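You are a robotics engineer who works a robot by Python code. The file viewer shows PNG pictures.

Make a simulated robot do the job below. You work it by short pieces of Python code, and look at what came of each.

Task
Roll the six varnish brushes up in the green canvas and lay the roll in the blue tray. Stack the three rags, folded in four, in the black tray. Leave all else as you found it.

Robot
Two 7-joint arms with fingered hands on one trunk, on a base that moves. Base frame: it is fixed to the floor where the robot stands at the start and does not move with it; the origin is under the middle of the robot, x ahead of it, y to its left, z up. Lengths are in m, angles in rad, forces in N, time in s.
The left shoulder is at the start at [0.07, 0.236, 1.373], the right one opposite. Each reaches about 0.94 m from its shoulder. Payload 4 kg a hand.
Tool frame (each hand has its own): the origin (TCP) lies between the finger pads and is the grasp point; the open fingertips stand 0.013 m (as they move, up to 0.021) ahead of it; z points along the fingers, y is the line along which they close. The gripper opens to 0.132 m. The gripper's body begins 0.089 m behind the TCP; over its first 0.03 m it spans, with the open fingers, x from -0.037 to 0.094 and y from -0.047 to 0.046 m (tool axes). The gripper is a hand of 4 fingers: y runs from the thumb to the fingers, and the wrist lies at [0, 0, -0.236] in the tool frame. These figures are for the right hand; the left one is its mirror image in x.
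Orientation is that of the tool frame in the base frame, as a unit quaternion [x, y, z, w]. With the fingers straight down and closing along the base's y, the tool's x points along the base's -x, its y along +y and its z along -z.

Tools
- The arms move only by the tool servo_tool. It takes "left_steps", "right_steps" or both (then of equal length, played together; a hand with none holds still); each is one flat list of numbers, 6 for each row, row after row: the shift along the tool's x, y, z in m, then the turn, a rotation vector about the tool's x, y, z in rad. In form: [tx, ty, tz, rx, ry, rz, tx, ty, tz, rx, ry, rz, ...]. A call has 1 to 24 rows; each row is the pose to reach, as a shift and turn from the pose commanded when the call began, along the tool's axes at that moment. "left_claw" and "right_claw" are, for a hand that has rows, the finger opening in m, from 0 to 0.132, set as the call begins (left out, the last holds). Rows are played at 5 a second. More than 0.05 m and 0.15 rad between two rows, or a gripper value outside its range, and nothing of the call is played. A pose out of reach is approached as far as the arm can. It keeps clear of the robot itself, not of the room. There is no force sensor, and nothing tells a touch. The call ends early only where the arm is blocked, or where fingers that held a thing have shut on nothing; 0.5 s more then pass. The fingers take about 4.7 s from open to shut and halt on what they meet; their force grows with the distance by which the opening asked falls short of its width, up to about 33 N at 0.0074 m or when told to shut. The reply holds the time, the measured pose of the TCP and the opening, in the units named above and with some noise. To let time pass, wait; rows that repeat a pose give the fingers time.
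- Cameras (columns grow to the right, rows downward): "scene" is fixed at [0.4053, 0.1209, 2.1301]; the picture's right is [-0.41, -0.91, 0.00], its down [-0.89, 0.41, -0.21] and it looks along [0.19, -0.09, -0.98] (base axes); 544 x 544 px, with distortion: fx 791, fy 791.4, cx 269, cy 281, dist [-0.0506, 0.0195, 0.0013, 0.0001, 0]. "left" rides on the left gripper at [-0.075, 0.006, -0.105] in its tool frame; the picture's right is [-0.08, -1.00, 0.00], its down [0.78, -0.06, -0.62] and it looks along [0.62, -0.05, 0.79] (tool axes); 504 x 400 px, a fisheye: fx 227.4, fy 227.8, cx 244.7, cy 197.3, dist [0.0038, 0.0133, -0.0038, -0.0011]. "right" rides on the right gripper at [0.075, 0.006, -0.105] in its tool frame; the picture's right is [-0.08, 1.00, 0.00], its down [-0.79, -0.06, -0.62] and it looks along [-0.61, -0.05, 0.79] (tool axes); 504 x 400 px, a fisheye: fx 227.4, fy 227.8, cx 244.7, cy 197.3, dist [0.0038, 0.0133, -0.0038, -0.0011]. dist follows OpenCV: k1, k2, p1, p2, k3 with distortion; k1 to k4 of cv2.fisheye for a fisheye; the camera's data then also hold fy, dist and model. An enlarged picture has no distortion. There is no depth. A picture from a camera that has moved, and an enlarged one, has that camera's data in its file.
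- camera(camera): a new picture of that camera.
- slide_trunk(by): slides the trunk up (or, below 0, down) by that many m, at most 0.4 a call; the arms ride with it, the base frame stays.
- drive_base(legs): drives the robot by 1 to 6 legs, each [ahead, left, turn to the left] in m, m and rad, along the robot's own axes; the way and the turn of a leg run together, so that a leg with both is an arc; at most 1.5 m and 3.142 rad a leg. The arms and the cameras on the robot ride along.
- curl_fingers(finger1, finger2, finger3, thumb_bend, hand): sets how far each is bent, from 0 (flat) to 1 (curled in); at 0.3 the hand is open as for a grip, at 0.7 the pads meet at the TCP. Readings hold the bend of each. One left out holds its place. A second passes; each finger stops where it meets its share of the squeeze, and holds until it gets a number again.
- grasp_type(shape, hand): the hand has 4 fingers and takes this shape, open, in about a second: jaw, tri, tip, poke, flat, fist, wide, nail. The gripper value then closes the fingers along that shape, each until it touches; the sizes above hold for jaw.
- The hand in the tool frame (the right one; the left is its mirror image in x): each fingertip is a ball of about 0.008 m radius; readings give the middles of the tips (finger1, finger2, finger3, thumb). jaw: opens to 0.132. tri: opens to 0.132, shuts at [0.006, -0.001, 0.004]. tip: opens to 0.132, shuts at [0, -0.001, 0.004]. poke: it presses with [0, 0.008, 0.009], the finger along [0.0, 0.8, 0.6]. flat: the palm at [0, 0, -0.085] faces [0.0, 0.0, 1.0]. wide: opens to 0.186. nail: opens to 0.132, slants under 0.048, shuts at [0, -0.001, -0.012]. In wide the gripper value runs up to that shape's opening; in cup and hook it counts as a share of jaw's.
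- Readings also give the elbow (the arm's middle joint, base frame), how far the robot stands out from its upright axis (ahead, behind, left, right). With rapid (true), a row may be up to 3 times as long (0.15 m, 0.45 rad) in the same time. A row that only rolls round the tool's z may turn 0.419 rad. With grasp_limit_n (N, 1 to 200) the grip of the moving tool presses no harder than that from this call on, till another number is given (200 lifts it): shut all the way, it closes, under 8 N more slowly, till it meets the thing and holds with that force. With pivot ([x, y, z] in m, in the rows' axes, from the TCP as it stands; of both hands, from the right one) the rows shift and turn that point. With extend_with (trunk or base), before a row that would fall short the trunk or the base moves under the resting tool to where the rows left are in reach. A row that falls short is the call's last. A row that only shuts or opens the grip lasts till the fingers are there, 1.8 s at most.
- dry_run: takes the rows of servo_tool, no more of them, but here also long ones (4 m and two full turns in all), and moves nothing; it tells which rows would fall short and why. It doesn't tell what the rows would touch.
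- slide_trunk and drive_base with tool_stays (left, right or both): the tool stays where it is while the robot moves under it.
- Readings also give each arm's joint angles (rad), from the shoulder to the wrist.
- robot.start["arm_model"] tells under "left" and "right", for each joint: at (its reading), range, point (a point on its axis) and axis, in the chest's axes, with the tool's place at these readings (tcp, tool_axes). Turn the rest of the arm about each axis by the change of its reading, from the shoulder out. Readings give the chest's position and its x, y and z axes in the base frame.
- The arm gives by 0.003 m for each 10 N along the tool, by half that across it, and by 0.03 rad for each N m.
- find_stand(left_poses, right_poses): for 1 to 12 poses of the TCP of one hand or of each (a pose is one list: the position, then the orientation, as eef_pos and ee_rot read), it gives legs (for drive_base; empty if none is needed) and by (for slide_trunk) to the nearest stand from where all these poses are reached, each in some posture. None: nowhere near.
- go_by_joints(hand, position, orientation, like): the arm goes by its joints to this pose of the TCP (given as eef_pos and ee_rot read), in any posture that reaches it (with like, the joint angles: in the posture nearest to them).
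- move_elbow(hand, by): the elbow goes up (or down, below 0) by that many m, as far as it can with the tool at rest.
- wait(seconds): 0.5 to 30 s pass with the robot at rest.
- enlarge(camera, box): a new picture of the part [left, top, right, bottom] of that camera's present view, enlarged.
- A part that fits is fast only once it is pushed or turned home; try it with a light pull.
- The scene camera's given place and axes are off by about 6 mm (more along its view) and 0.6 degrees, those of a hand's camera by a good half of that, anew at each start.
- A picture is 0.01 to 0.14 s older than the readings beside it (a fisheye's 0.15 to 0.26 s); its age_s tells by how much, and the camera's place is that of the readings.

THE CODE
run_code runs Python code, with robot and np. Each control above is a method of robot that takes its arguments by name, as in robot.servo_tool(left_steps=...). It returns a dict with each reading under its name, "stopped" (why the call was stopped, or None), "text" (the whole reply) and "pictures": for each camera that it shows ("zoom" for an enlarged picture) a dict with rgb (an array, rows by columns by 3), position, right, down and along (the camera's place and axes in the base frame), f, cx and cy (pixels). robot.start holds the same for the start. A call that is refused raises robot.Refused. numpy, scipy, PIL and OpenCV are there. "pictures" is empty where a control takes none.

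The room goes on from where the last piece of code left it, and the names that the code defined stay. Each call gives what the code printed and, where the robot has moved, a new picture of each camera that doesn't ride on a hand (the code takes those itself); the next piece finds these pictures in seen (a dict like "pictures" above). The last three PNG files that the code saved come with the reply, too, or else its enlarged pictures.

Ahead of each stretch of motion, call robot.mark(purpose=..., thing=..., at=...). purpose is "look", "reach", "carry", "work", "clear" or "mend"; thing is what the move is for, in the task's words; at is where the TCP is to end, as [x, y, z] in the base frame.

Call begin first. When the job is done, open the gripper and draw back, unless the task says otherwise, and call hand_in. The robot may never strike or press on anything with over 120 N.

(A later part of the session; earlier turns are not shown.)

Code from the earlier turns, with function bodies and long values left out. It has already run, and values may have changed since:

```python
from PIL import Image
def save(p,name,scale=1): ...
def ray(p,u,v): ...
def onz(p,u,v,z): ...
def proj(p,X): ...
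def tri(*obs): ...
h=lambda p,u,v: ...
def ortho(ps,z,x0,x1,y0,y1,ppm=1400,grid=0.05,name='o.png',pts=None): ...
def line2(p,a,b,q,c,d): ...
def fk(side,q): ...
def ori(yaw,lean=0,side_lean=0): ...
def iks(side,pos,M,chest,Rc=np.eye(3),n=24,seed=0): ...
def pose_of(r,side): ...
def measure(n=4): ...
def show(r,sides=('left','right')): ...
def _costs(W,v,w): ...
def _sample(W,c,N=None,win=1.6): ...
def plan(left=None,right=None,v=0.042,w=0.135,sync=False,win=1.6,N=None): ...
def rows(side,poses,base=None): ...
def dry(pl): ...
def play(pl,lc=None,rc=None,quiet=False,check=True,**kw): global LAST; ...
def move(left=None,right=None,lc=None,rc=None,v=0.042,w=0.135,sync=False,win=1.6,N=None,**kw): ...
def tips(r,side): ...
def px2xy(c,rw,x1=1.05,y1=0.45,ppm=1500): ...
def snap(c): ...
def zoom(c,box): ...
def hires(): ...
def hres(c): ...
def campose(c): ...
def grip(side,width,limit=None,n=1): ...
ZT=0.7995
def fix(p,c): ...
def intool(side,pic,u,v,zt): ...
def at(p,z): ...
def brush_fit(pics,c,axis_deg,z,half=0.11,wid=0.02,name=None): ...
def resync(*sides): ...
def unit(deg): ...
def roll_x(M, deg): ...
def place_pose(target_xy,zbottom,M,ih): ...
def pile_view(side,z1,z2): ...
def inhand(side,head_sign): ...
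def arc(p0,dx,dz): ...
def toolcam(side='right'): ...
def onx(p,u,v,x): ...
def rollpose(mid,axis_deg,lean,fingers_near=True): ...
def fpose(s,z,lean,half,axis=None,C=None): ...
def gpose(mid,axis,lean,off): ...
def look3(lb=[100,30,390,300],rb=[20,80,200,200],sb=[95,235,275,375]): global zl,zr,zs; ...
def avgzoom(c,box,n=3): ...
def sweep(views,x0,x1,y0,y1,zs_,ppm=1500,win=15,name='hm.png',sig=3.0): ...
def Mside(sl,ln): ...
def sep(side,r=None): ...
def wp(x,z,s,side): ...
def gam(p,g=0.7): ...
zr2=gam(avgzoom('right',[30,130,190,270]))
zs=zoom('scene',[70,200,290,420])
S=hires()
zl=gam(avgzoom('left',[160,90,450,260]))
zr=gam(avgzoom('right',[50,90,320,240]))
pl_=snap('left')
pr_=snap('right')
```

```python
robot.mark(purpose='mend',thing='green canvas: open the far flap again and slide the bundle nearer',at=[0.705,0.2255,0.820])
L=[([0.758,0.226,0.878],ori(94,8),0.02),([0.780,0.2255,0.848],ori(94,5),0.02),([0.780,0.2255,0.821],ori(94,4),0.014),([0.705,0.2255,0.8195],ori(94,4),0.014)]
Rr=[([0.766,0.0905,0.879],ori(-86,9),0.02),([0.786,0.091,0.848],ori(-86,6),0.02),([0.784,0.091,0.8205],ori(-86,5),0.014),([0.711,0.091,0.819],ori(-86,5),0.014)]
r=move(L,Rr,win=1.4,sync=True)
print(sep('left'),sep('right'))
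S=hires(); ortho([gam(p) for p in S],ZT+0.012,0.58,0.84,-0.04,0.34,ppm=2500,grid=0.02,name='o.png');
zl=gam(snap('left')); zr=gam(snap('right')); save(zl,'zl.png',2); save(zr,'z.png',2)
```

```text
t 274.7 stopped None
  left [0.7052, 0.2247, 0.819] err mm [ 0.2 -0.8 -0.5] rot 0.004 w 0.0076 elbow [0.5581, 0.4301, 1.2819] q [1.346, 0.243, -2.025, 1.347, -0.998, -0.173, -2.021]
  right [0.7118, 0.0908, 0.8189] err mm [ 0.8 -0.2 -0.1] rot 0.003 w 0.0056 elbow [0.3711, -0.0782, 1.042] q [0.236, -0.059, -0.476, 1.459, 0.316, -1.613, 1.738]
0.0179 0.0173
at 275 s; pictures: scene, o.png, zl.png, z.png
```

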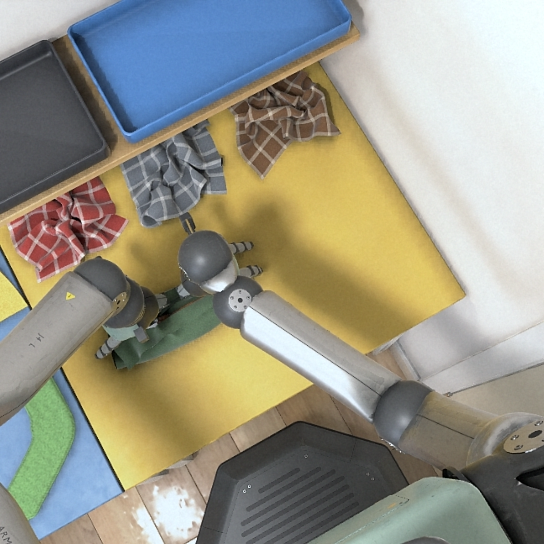

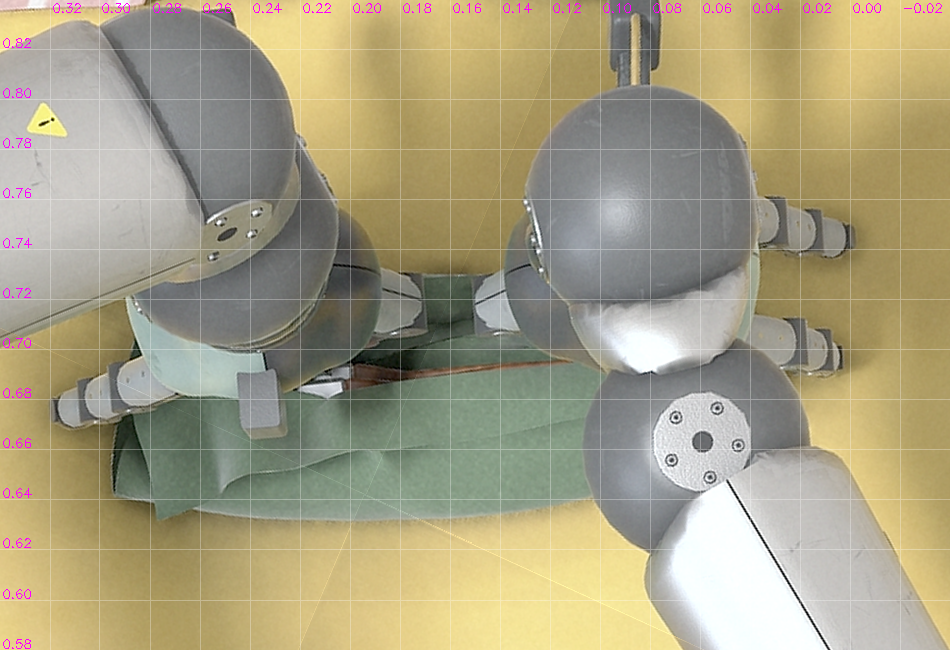

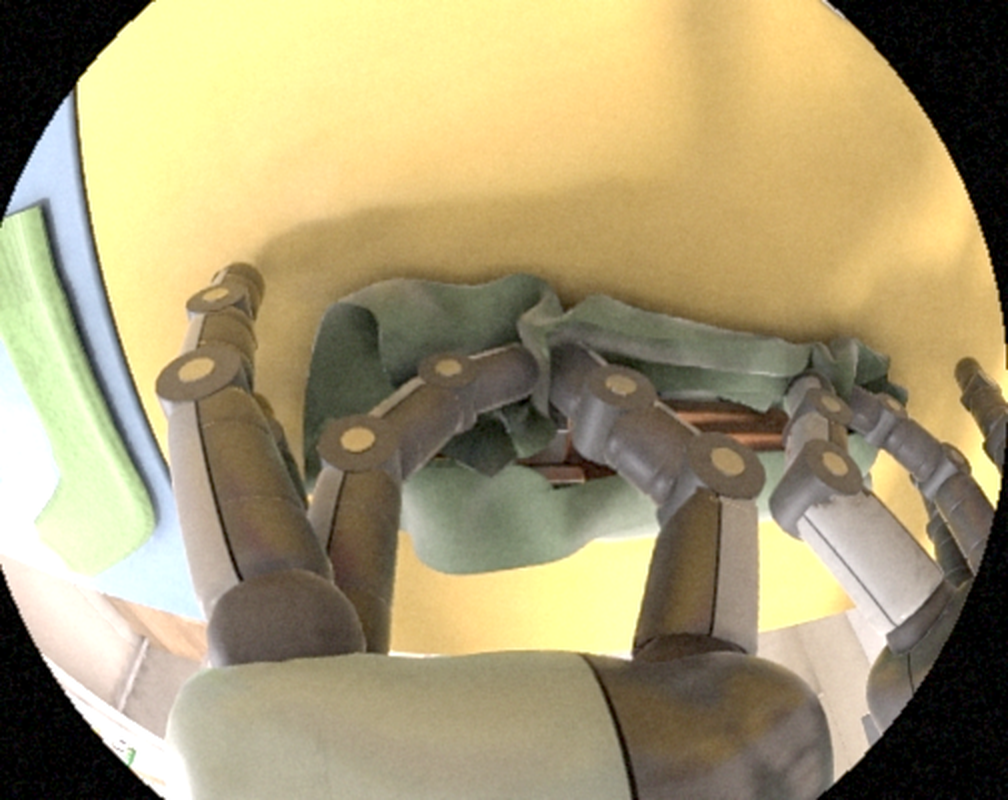

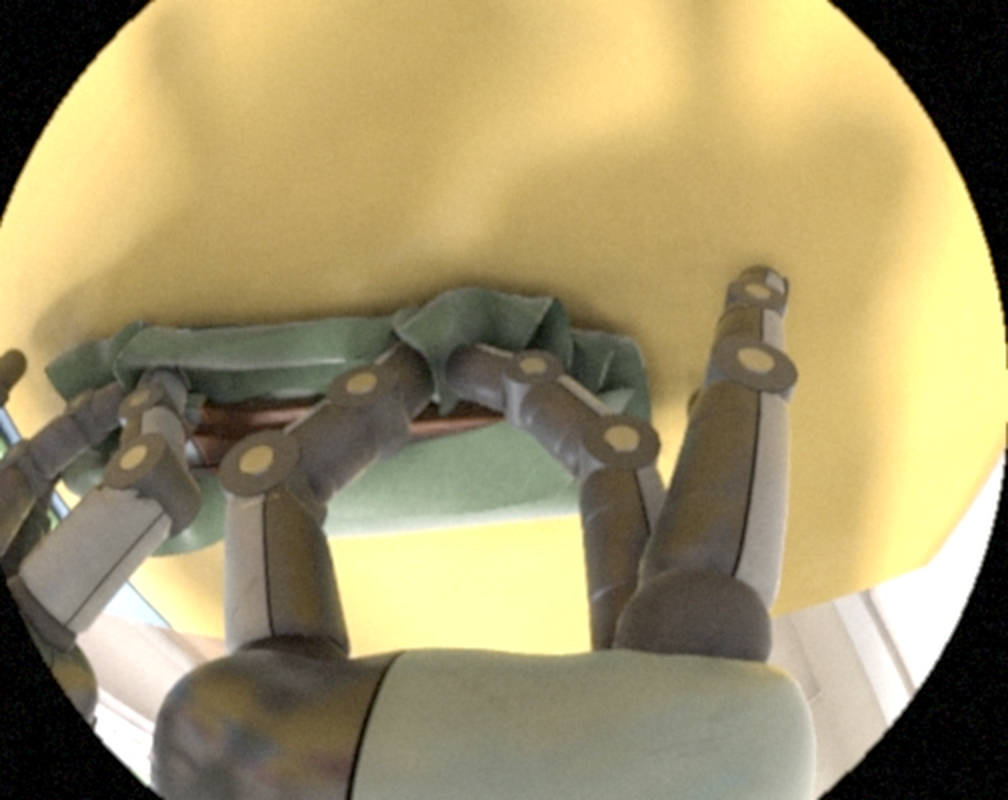

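```python
robot.mark(purpose='mend',thing='green canvas: lay the far flap out',at=[0.772,0.2255,0.824])
L=[([0.715,0.2255,0.832],None,0.012),([0.750,0.2255,0.834],None,0.018),([0.772,0.2255,0.824],None,0.014)]
Rr=[([0.722,0.091,0.832],None,0.012),([0.762,0.091,0.834],None,0.018),([0.788,0.0915,0.824],None,0.014)]
r=move(L,Rr,win=1.4,sync=True)
print(sep('left'),sep('right'))
S=hires(); ortho([gam(p) for p in S],ZT+0.012,0.58,0.86,-0.04,0.34,ppm=2500,grid=0.02,name='o.png');
zl=gam(zoom('left',[120,90,480,330])); zr=gam(zoom('right',[10,90,370,330])); save(zl,'zl.png',2); save(zr,'z.png',2)
```

```text
t 276.8 stopped None
  left [0.7725, 0.2248, 0.8236] err mm [ 0.5 -0.7 -0.4] rot 0.005 w 0.0076 elbow [0.5661, 0.3872, 1.2811] q [1.347, 0.119, -2.039, 1.021, -0.995, -0.005, -2.171]
  right [0.7889, 0.0911, 0.8235] err mm [ 0.9 -0.4 -0.5] rot 0.002 w 0.0056 elbow [0.433, -0.047, 1.075] q [0.44, -0.145, -0.351, 1.159, 0.274, -1.532, 1.679]
0.0179 0.0173
at 279 s; pictures: scene, o.png, zl.png, z.png
```

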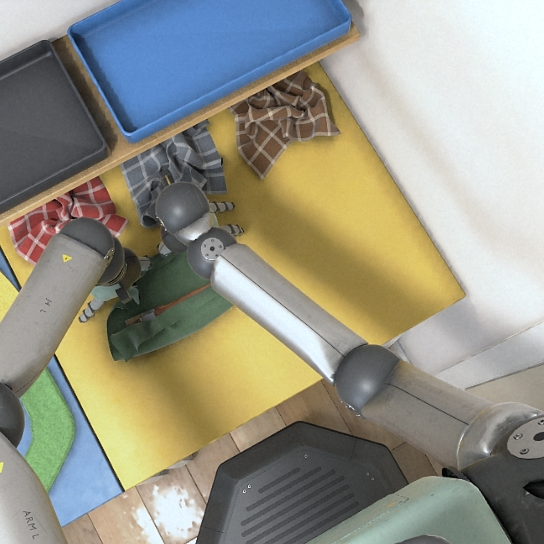

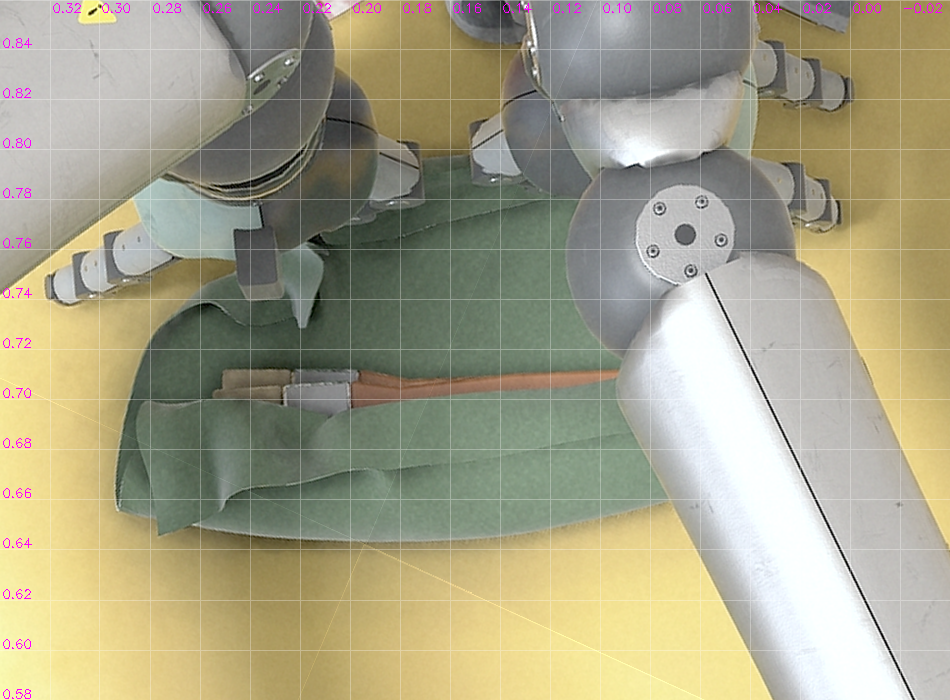

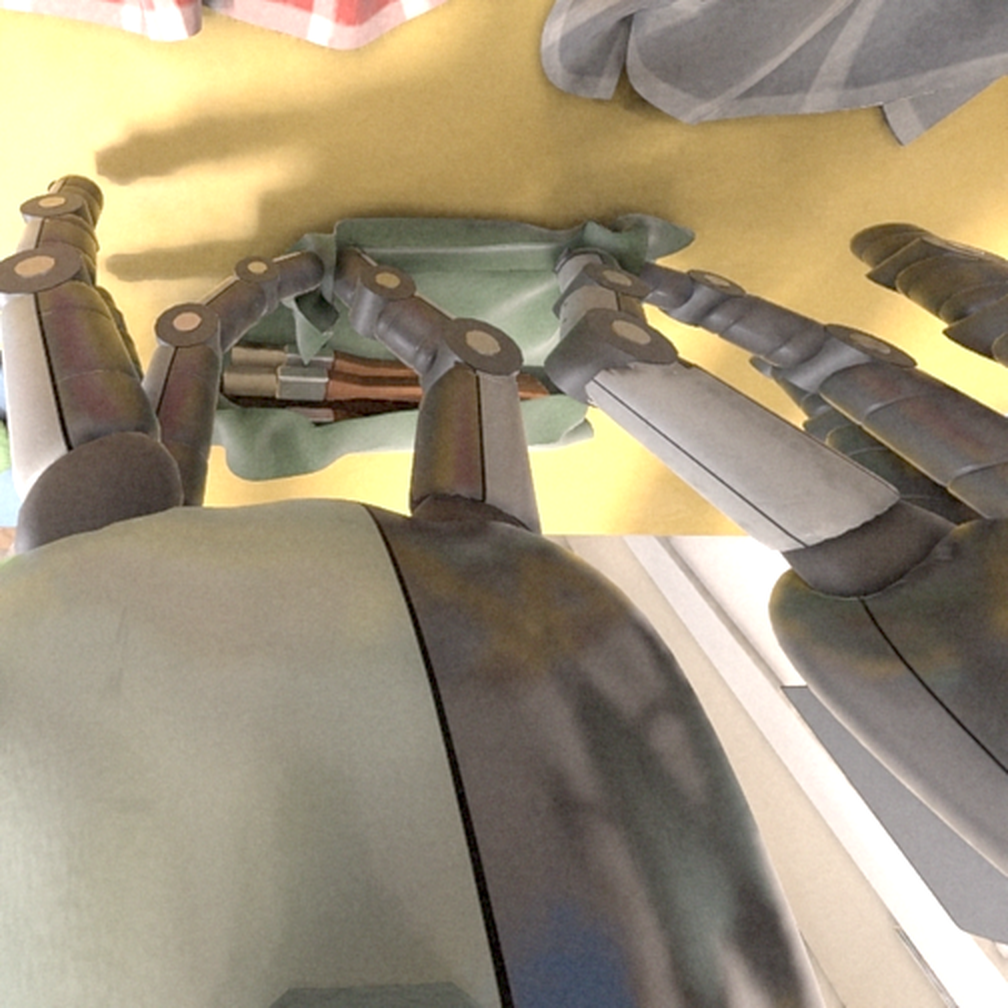

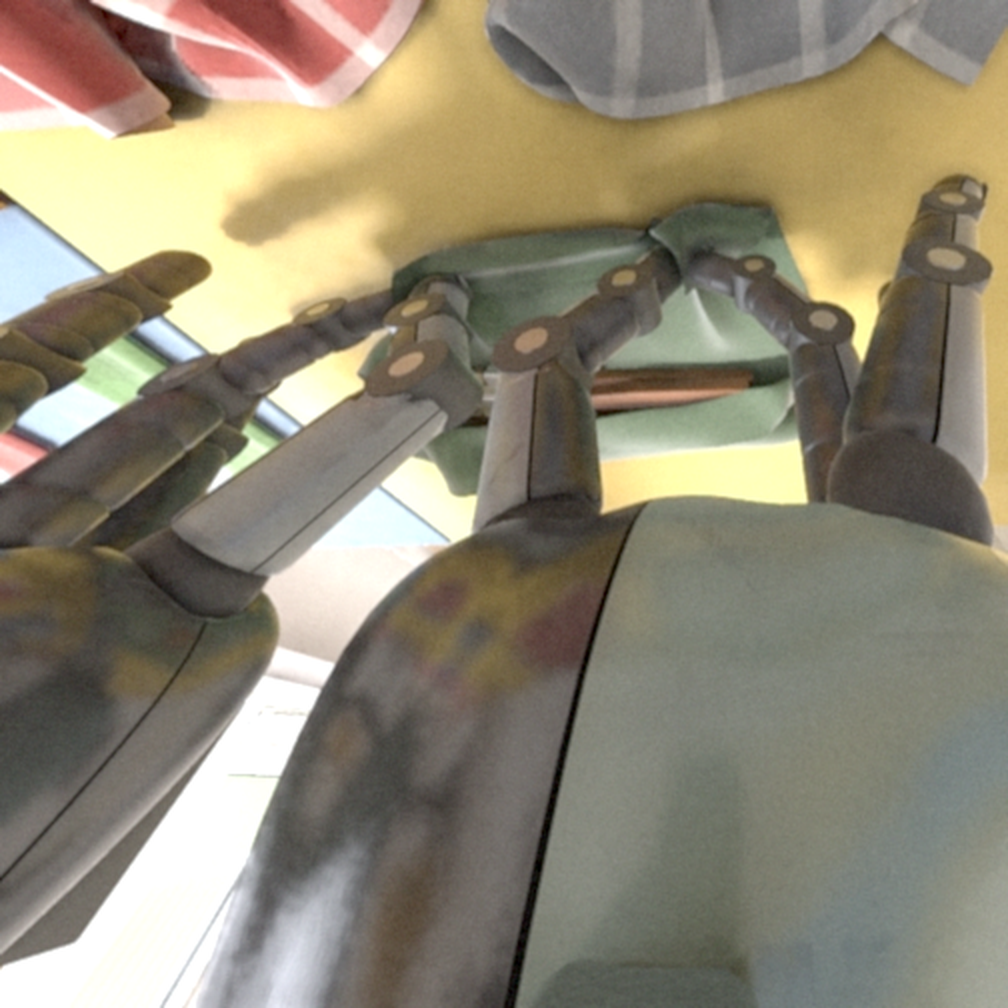

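```python
robot.mark(purpose='mend',thing='green canvas: go to the inner flap\'s hem',at=[0.64,0.235,0.875])
L=[([0.774,0.2265,0.823],None,None,3.5),([0.782,0.230,0.846],None,0.012),([0.775,0.234,0.872],None,0.02),([0.645,0.235,0.880],ori(94,4),0.034)]
Rr=[([0.790,0.091,0.823],None,None,3.5),([0.800,0.088,0.846],None,0.012),([0.790,0.086,0.872],None,0.02),([0.655,0.085,0.880],ori(-86,5),0.034)]
r=move(L,Rr,lc=0.040,rc=0.040,sync=True)
S=hires(); ortho([gam(p) for p in S],ZT+0.006,0.58,0.86,-0.04,0.34,ppm=2500,grid=0.02,name='o.png');
zl=gam(snap('left')); zr=gam(snap('right')); save(zl,'zl.png',2); save(zr,'z.png',2)
```

```text
t 282.9 stopped None
  left [0.6459, 0.2347, 0.8794] err mm [ 0.9 -0.3 -0.6] rot 0.005 w 0.04 elbow [0.5518, 0.476, 1.319] q [1.452, 0.38, -1.993, 1.73, -1.107, -0.253, -1.815]
  right [0.6558, 0.0844, 0.8795] err mm [ 0.8 -0.6 -0.5] rot 0.001 w 0.0403 elbow [0.343, -0.1121, 1.031] q [0.148, 0.04, -0.559, 1.791, 0.267, -1.826, 1.874]
at 283 s; pictures: scene, o.png, zl.png, z.png
```

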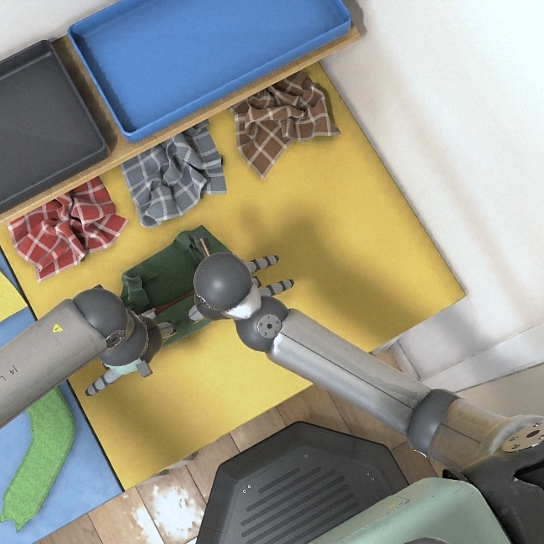

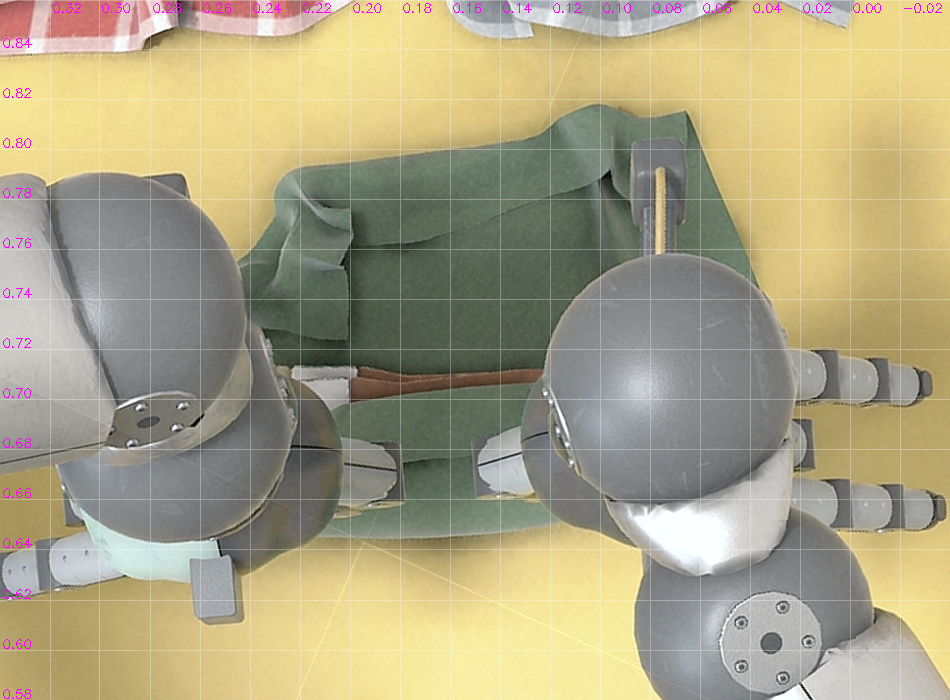

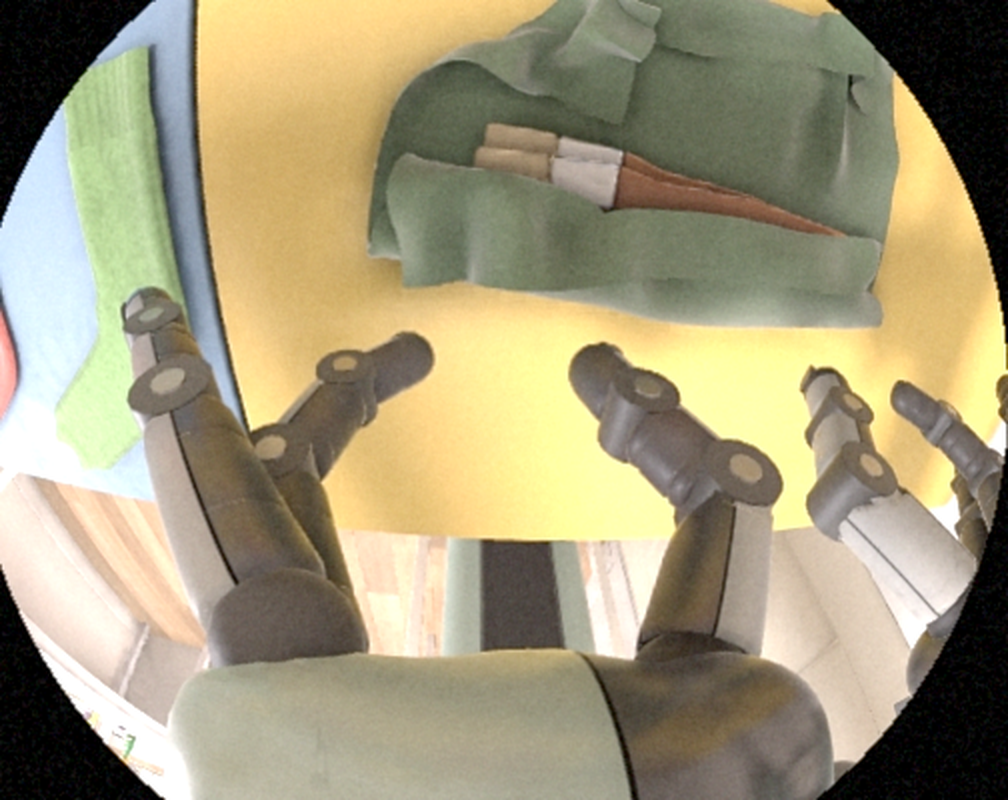

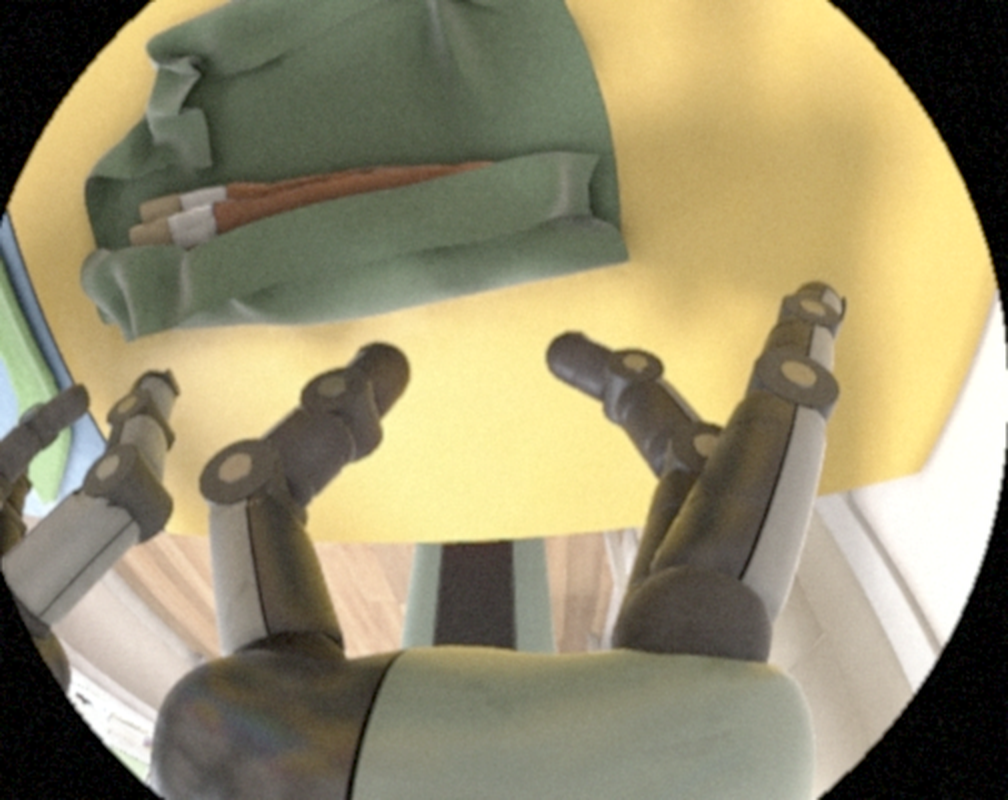

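```python
zl=gam(avgzoom('left',[180,0,450,180])); zr=gam(avgzoom('right',[35,0,325,180])); save(zl,'zl.png',2); save(zr,'z.png',2)
```

```text
at 283 s; pictures: zl.png, z.png
```

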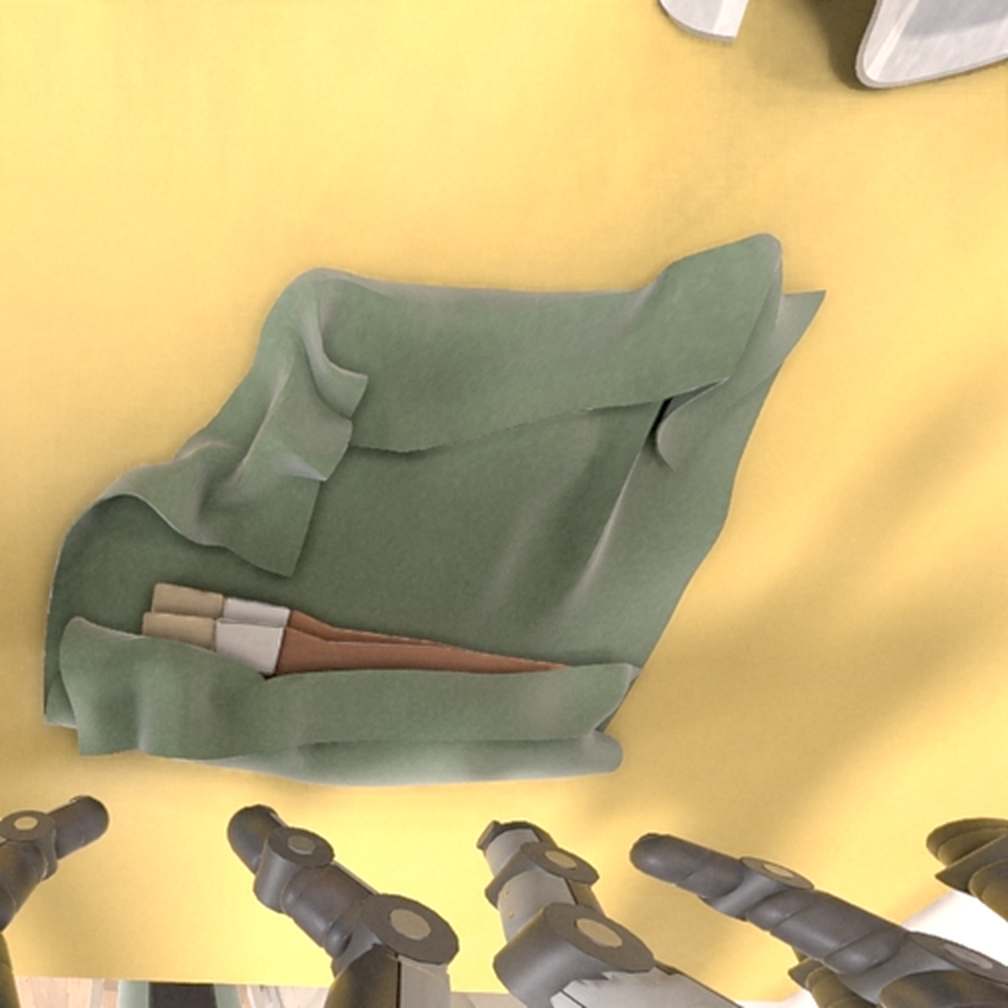

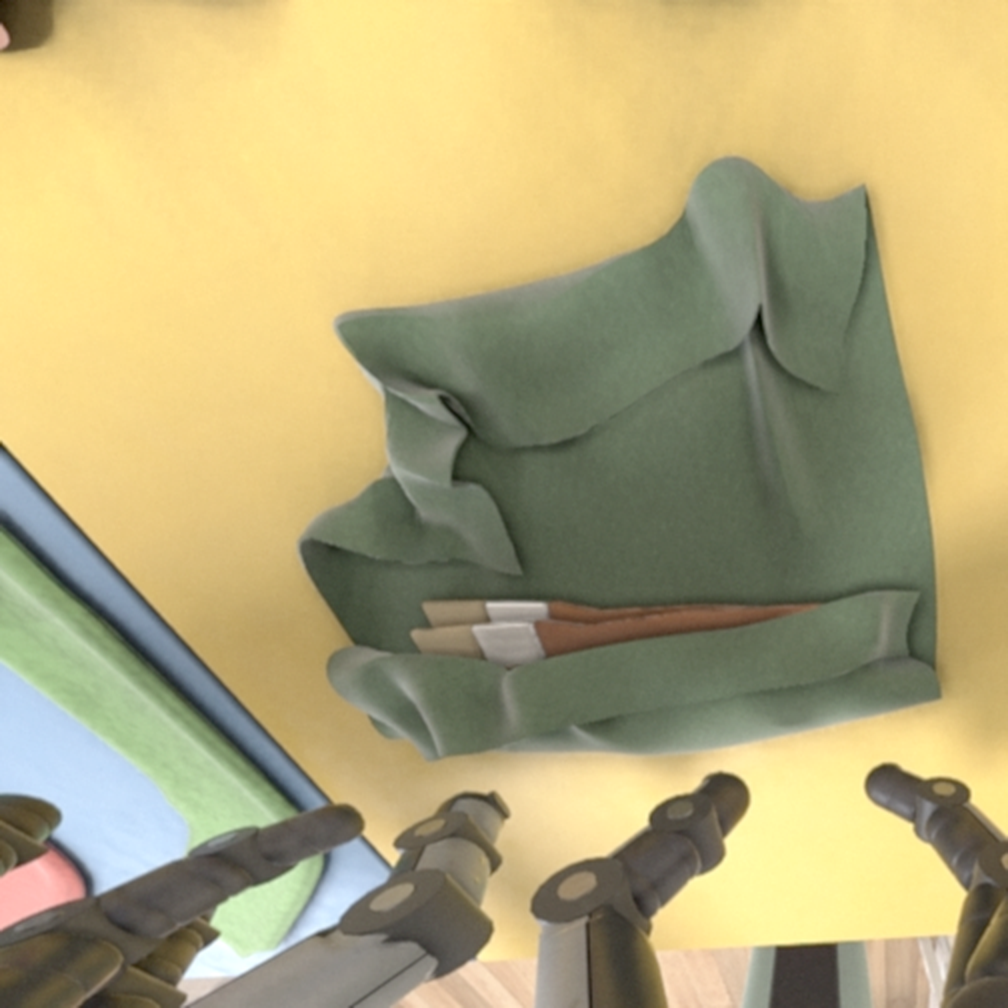

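```python
VL=[zl]+[gam(avgzoom('left',b,4)) for b in ([180,60,330,190],[300,60,450,190])]
VR=[zr]+[gam(avgzoom('right',b,4)) for b in ([35,60,190,190],[170,50,325,180])]
Hm,cf=sweep([VL,VR],0.62,0.83,0.01,0.31,list(np.arange(0.798,0.852,0.0015)),ppm=1700,win=17,name='hm.png',sig=3.0)
print('far-left corner',tri(h(zl,289,576),h(zr,522,574)))
print('far-right corner',tri(h(zl,677,470),h(zr,832,391)))
print('far fold right end',tri(h(zl,826,291),h(zr,865,184)))
print('right ridge edge',tri(h(zl,727,378),h(zr,761,304)))
print('ferrule top',tri(h(zl,286,627),h(zr,536,624)),tri(h(zl,215,617),h(zr,472,626)))
print('ferrule low',tri(h(zl,290,609),h(zr,548,603)),tri(h(zl,224,598),h(zr,485,603)))
print('inner left corner',tri(h(zl,80,754),h(zr,435,759)))
print('U right end',tri(h(zl,638,668),h(zr,920,592)))
ortho(VL,0.828,0.62,0.83,0.01,0.31,ppm=3400,grid=0.02,name='o.png');ortho(VR,0.828,0.62,0.83,0.01,0.31,ppm=3400,grid=0.02,name='o2.png');
```

```text
far-left corner (array([0.7224, 0.1992, 0.8128]), [0.0011, 0.0011])
far-right corner (array([0.7725, 0.0754, 0.8066]), [0.0001, 0.0001])
far fold right end (array([0.812 , 0.0667, 0.8076]), [0.0001, 0.0001])
right ridge edge (array([0.7848, 0.0959, 0.8257]), [0.0006, 0.0006])
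ferrule top (array([0.7058, 0.1966, 0.8192]), [0.0018, 0.0018]) (array([0.7051, 0.2241, 0.8185]), [0.0017, 0.0017])
ferrule low (array([0.7122, 0.1944, 0.81  ]), [0.0013, 0.0013]) (array([0.7121, 0.2211, 0.8102]), [0.001, 0.001])
inner left corner (array([0.6447, 0.2723, 0.8191]), [0.0008, 0.0008])
U right end (array([0.7144, 0.0377, 0.8073]), [0.0007, 0.0007])
at 283 s; pictures: hm.png, o.png, o2.png
```

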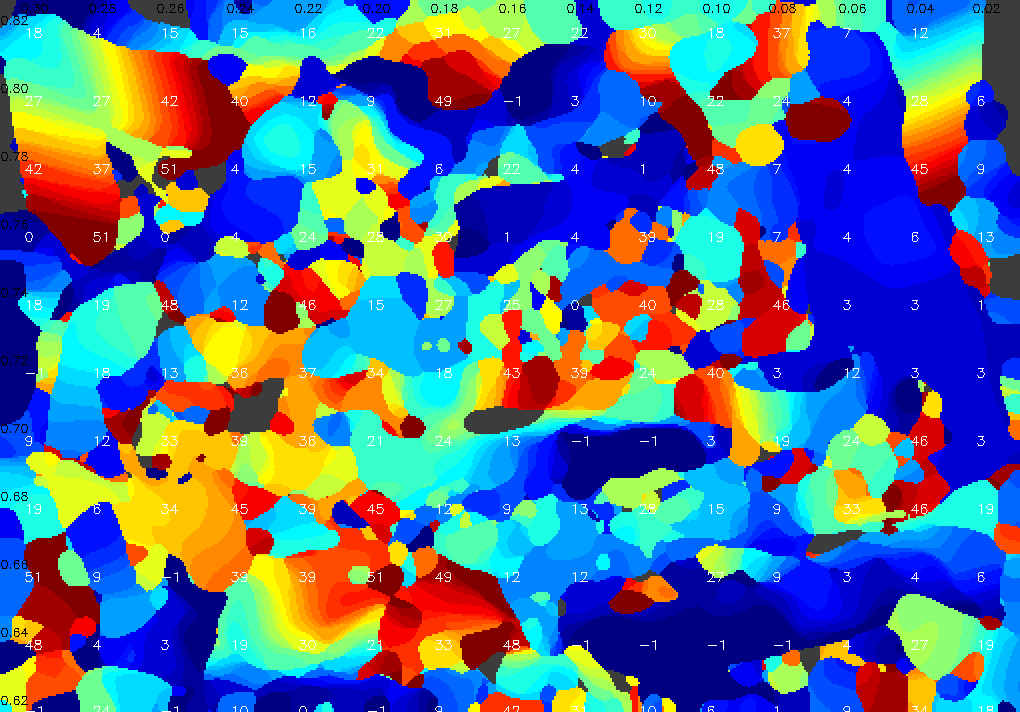

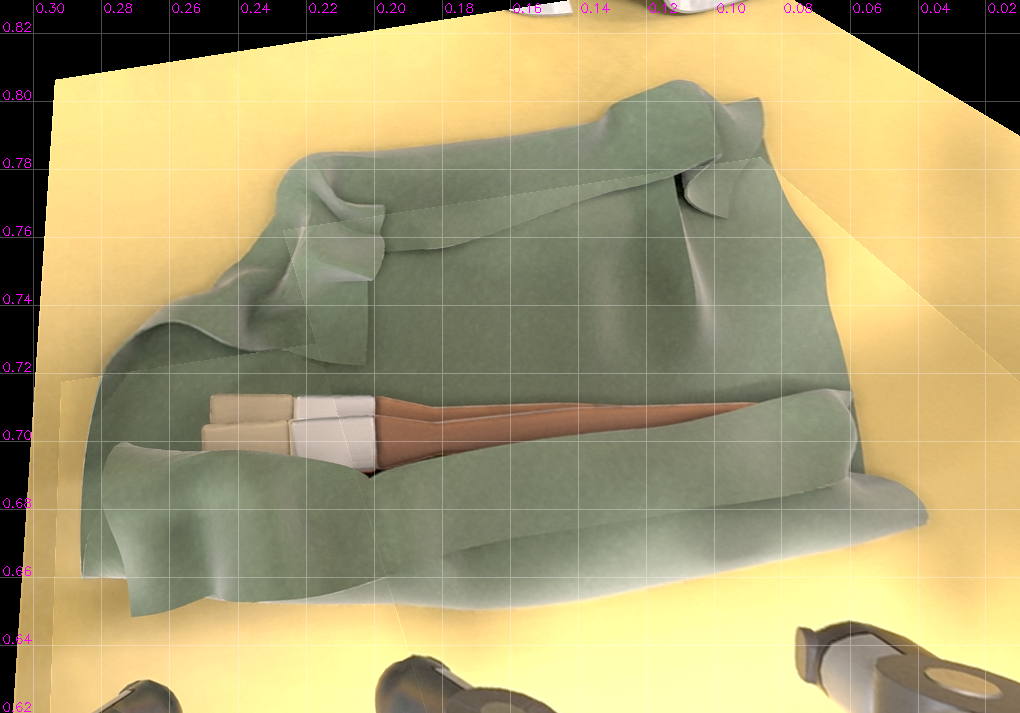

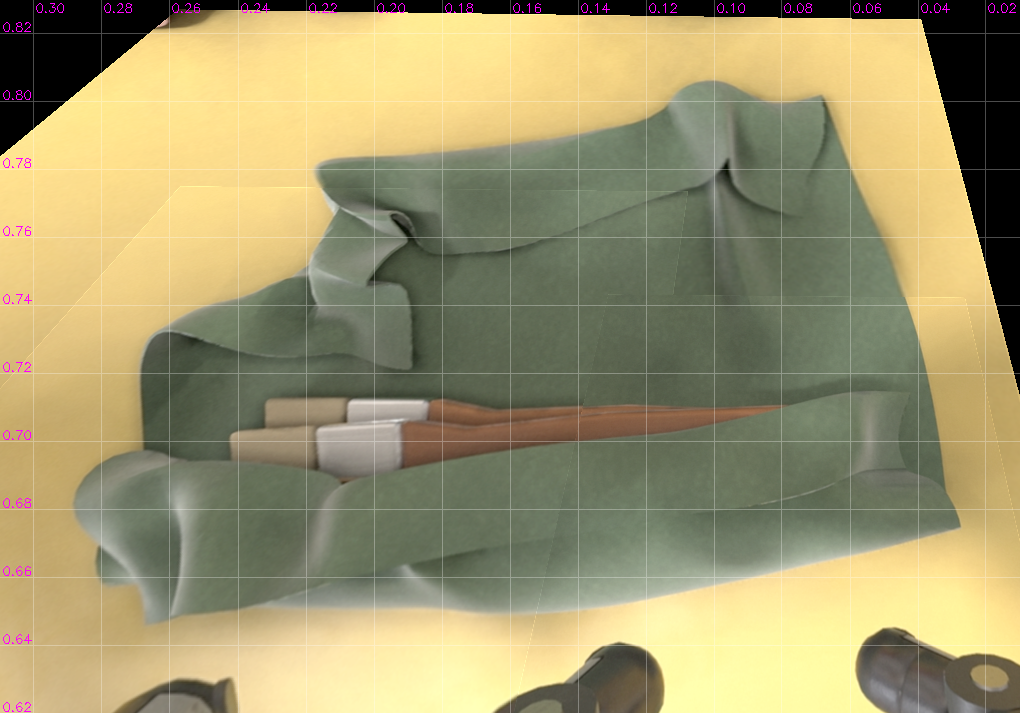

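```python
robot.mark(purpose='work',thing='green canvas: smooth the inner hem forward over the brushes',at=[0.728,0.238,0.846])
L=[([0.630,0.238,0.858],None,0.016),([0.636,0.238,0.838],None,0.012),([0.652,0.238,0.841],None,0.008),([0.668,0.238,0.8462],None,0.008),([0.700,0.238,0.8462],None,0.010),([0.728,0.238,0.846],None,0.010)]
Rr=[([0.643,0.094,0.858],None,0.016),([0.649,0.098,0.837],None,0.012),([0.665,0.098,0.840],None,0.008),([0.681,0.098,0.8452],None,0.008),([0.713,0.098,0.8445],None,0.010),([0.741,0.098,0.836],None,0.010)]
r=move(L,Rr,win=1.2,sync=True)
S=hires(); ortho([gam(p) for p in S],ZT+0.02,0.58,0.86,-0.04,0.34,ppm=2500,grid=0.02,name='o.png');
zl=gam(snap('left')); zr=gam(snap('right')); save(zl,'zl.png',2); save(zr,'z.png',2)
```

```text
t 286.3 stopped None
  left [0.7277, 0.2376, 0.846] err mm [-0.3 -0.4  0. ] rot 0.005 w 0.04 elbow [0.5609, 0.436, 1.2998] q [1.401, 0.262, -2.012, 1.335, -1.03, -0.115, -2.049]
  right [0.7413, 0.0973, 0.8351] err mm [ 0.3 -0.7 -0.9] rot 0.002 w 0.0403 elbow [0.397, -0.065, 1.0531] q [0.319, -0.093, -0.436, 1.384, 0.244, -1.632, 1.777]
at 287 s; pictures: scene, o.png, zl.png, z.png
```

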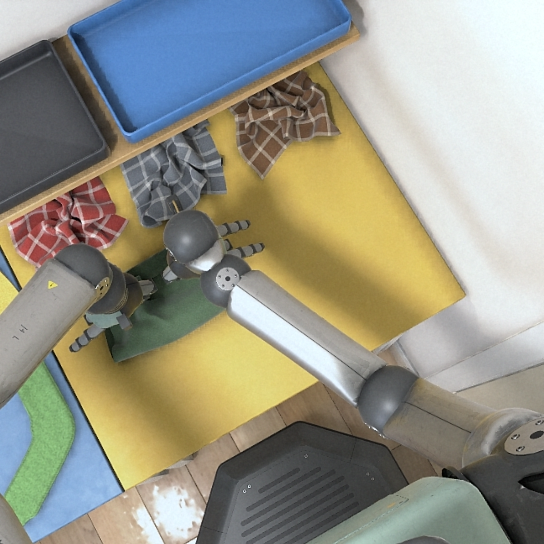

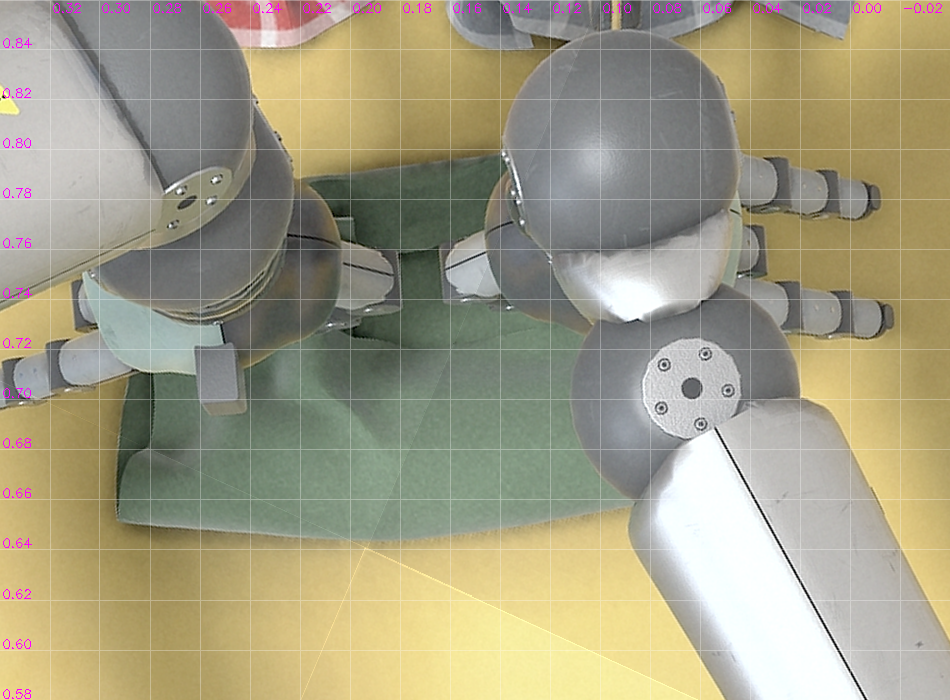

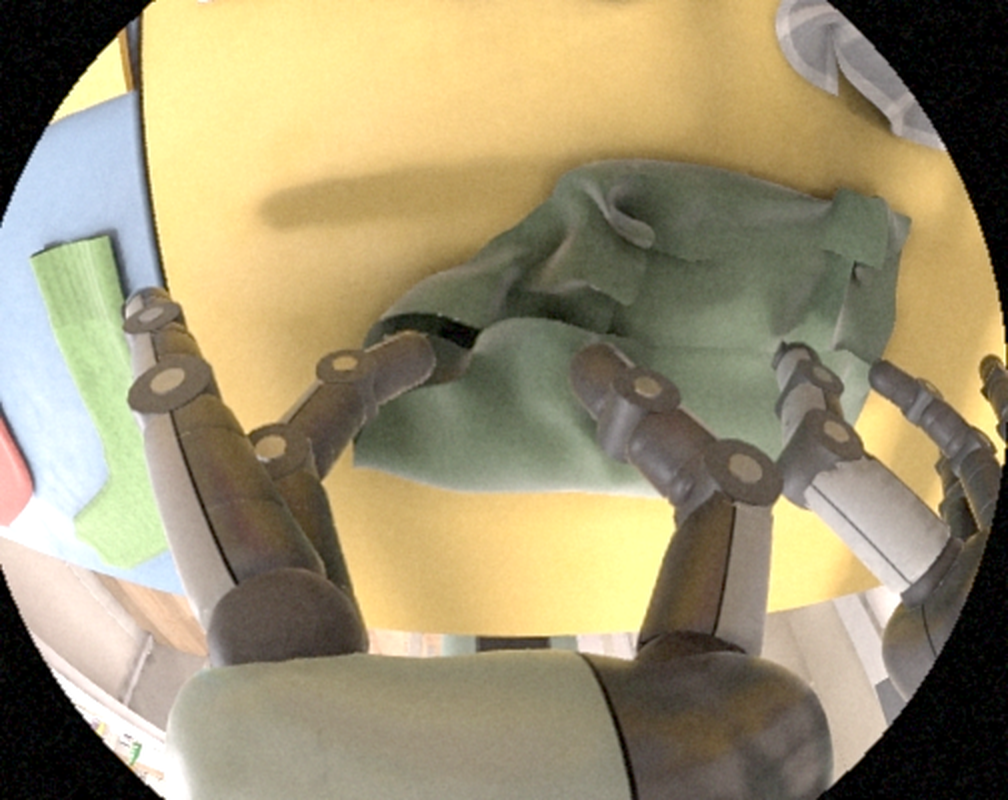

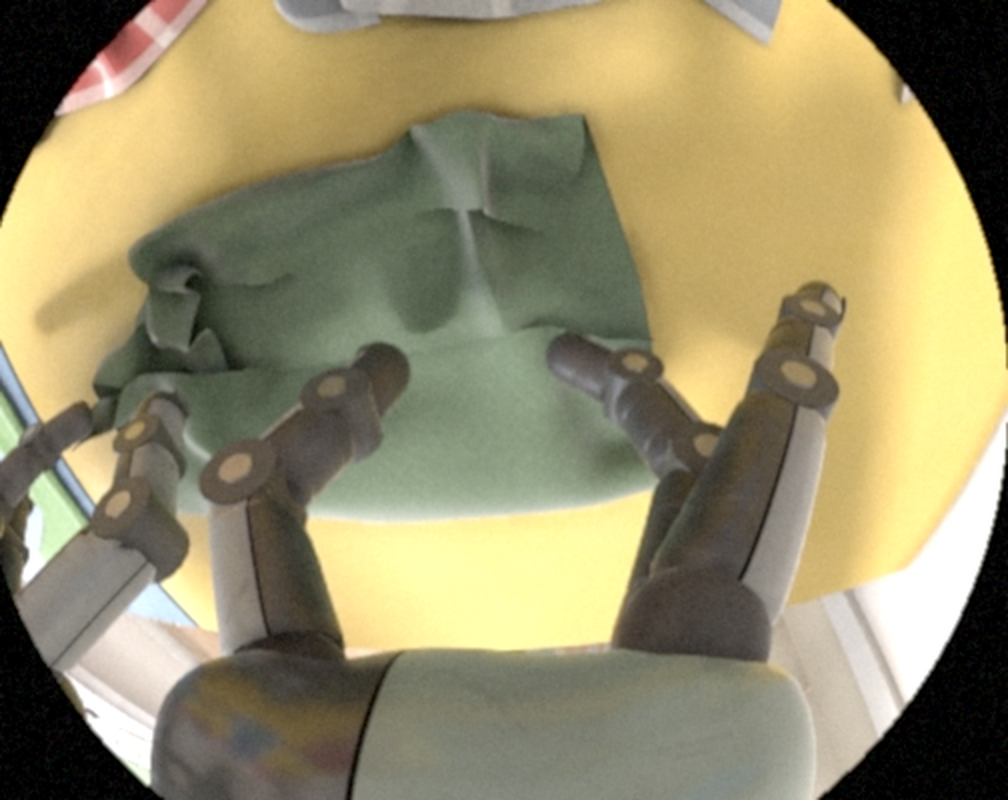

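```python
zl=gam(avgzoom('left',[220,60,360,200])); zr=gam(avgzoom('right',[35,100,145,230])); save(zl,'zl.png',2); save(zr,'z.png',2)
zl2=gam(avgzoom('left',[385,75,475,195])); zr2=gam(avgzoom('right',[185,40,325,180]))
Image.fromarray(np.hstack([zl2['rgb'],zr2['rgb']])).resize((2016,1008),Image.LANCZOS).save('s.png')
```

```text
at 287 s; pictures: zl.png, z.png
```

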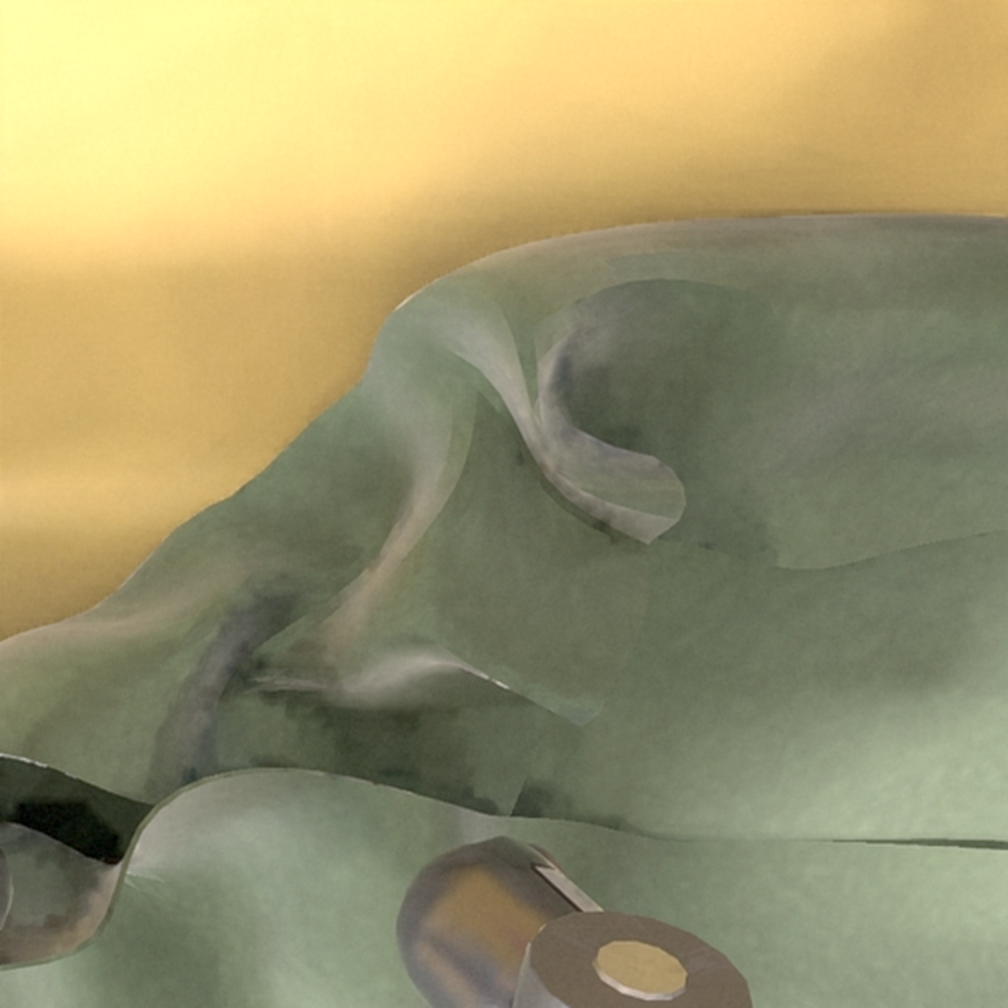

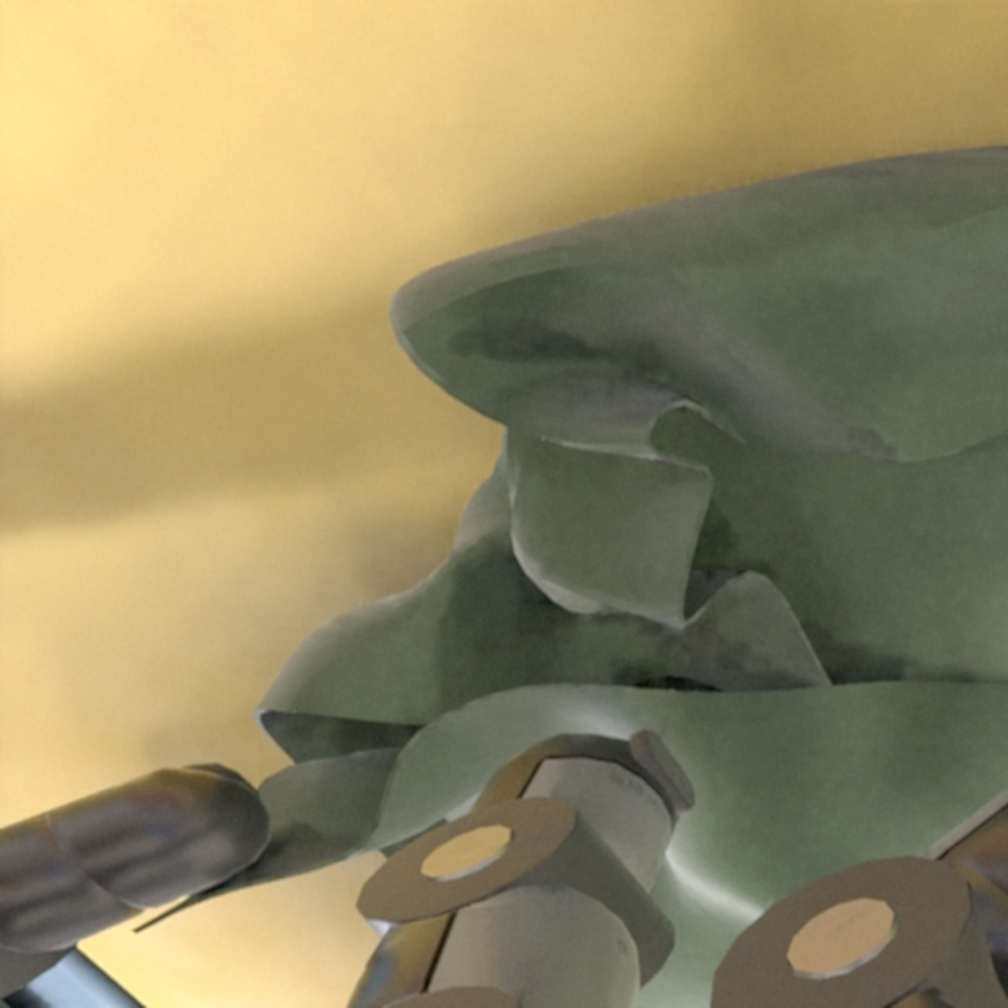

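View /tmp/s.png

```text
The path /tmp/s.png does not exist. Please provide a valid path.
```

```python
print('pleat A edge',tri(h(zl,585,724),h(zr,683,625)))
print('pleat B edge',tri(h(zl,650,543),h(zr,710,472)))
print('pleat B top',tri(h(zl,545,450),h(zr,545,438)))
print('pleat A top',tri(h(zl,440,655),h(zr,575,610)))
save(zl2,'zl.png',2); save(zr2,'z.png',2)
```

```text
pleat A edge (array([0.7485, 0.1985, 0.8283]), [0.0004, 0.0004])
pleat B edge (array([0.7653, 0.1943, 0.8185]), [0.0005, 0.0005])
pleat B top (array([0.7722, 0.2093, 0.8227]), [0.0016, 0.0016])
pleat A top (array([0.7508, 0.2144, 0.8248]), [0.002, 0.002])
at 287 s; pictures: zl.png, z.png
```

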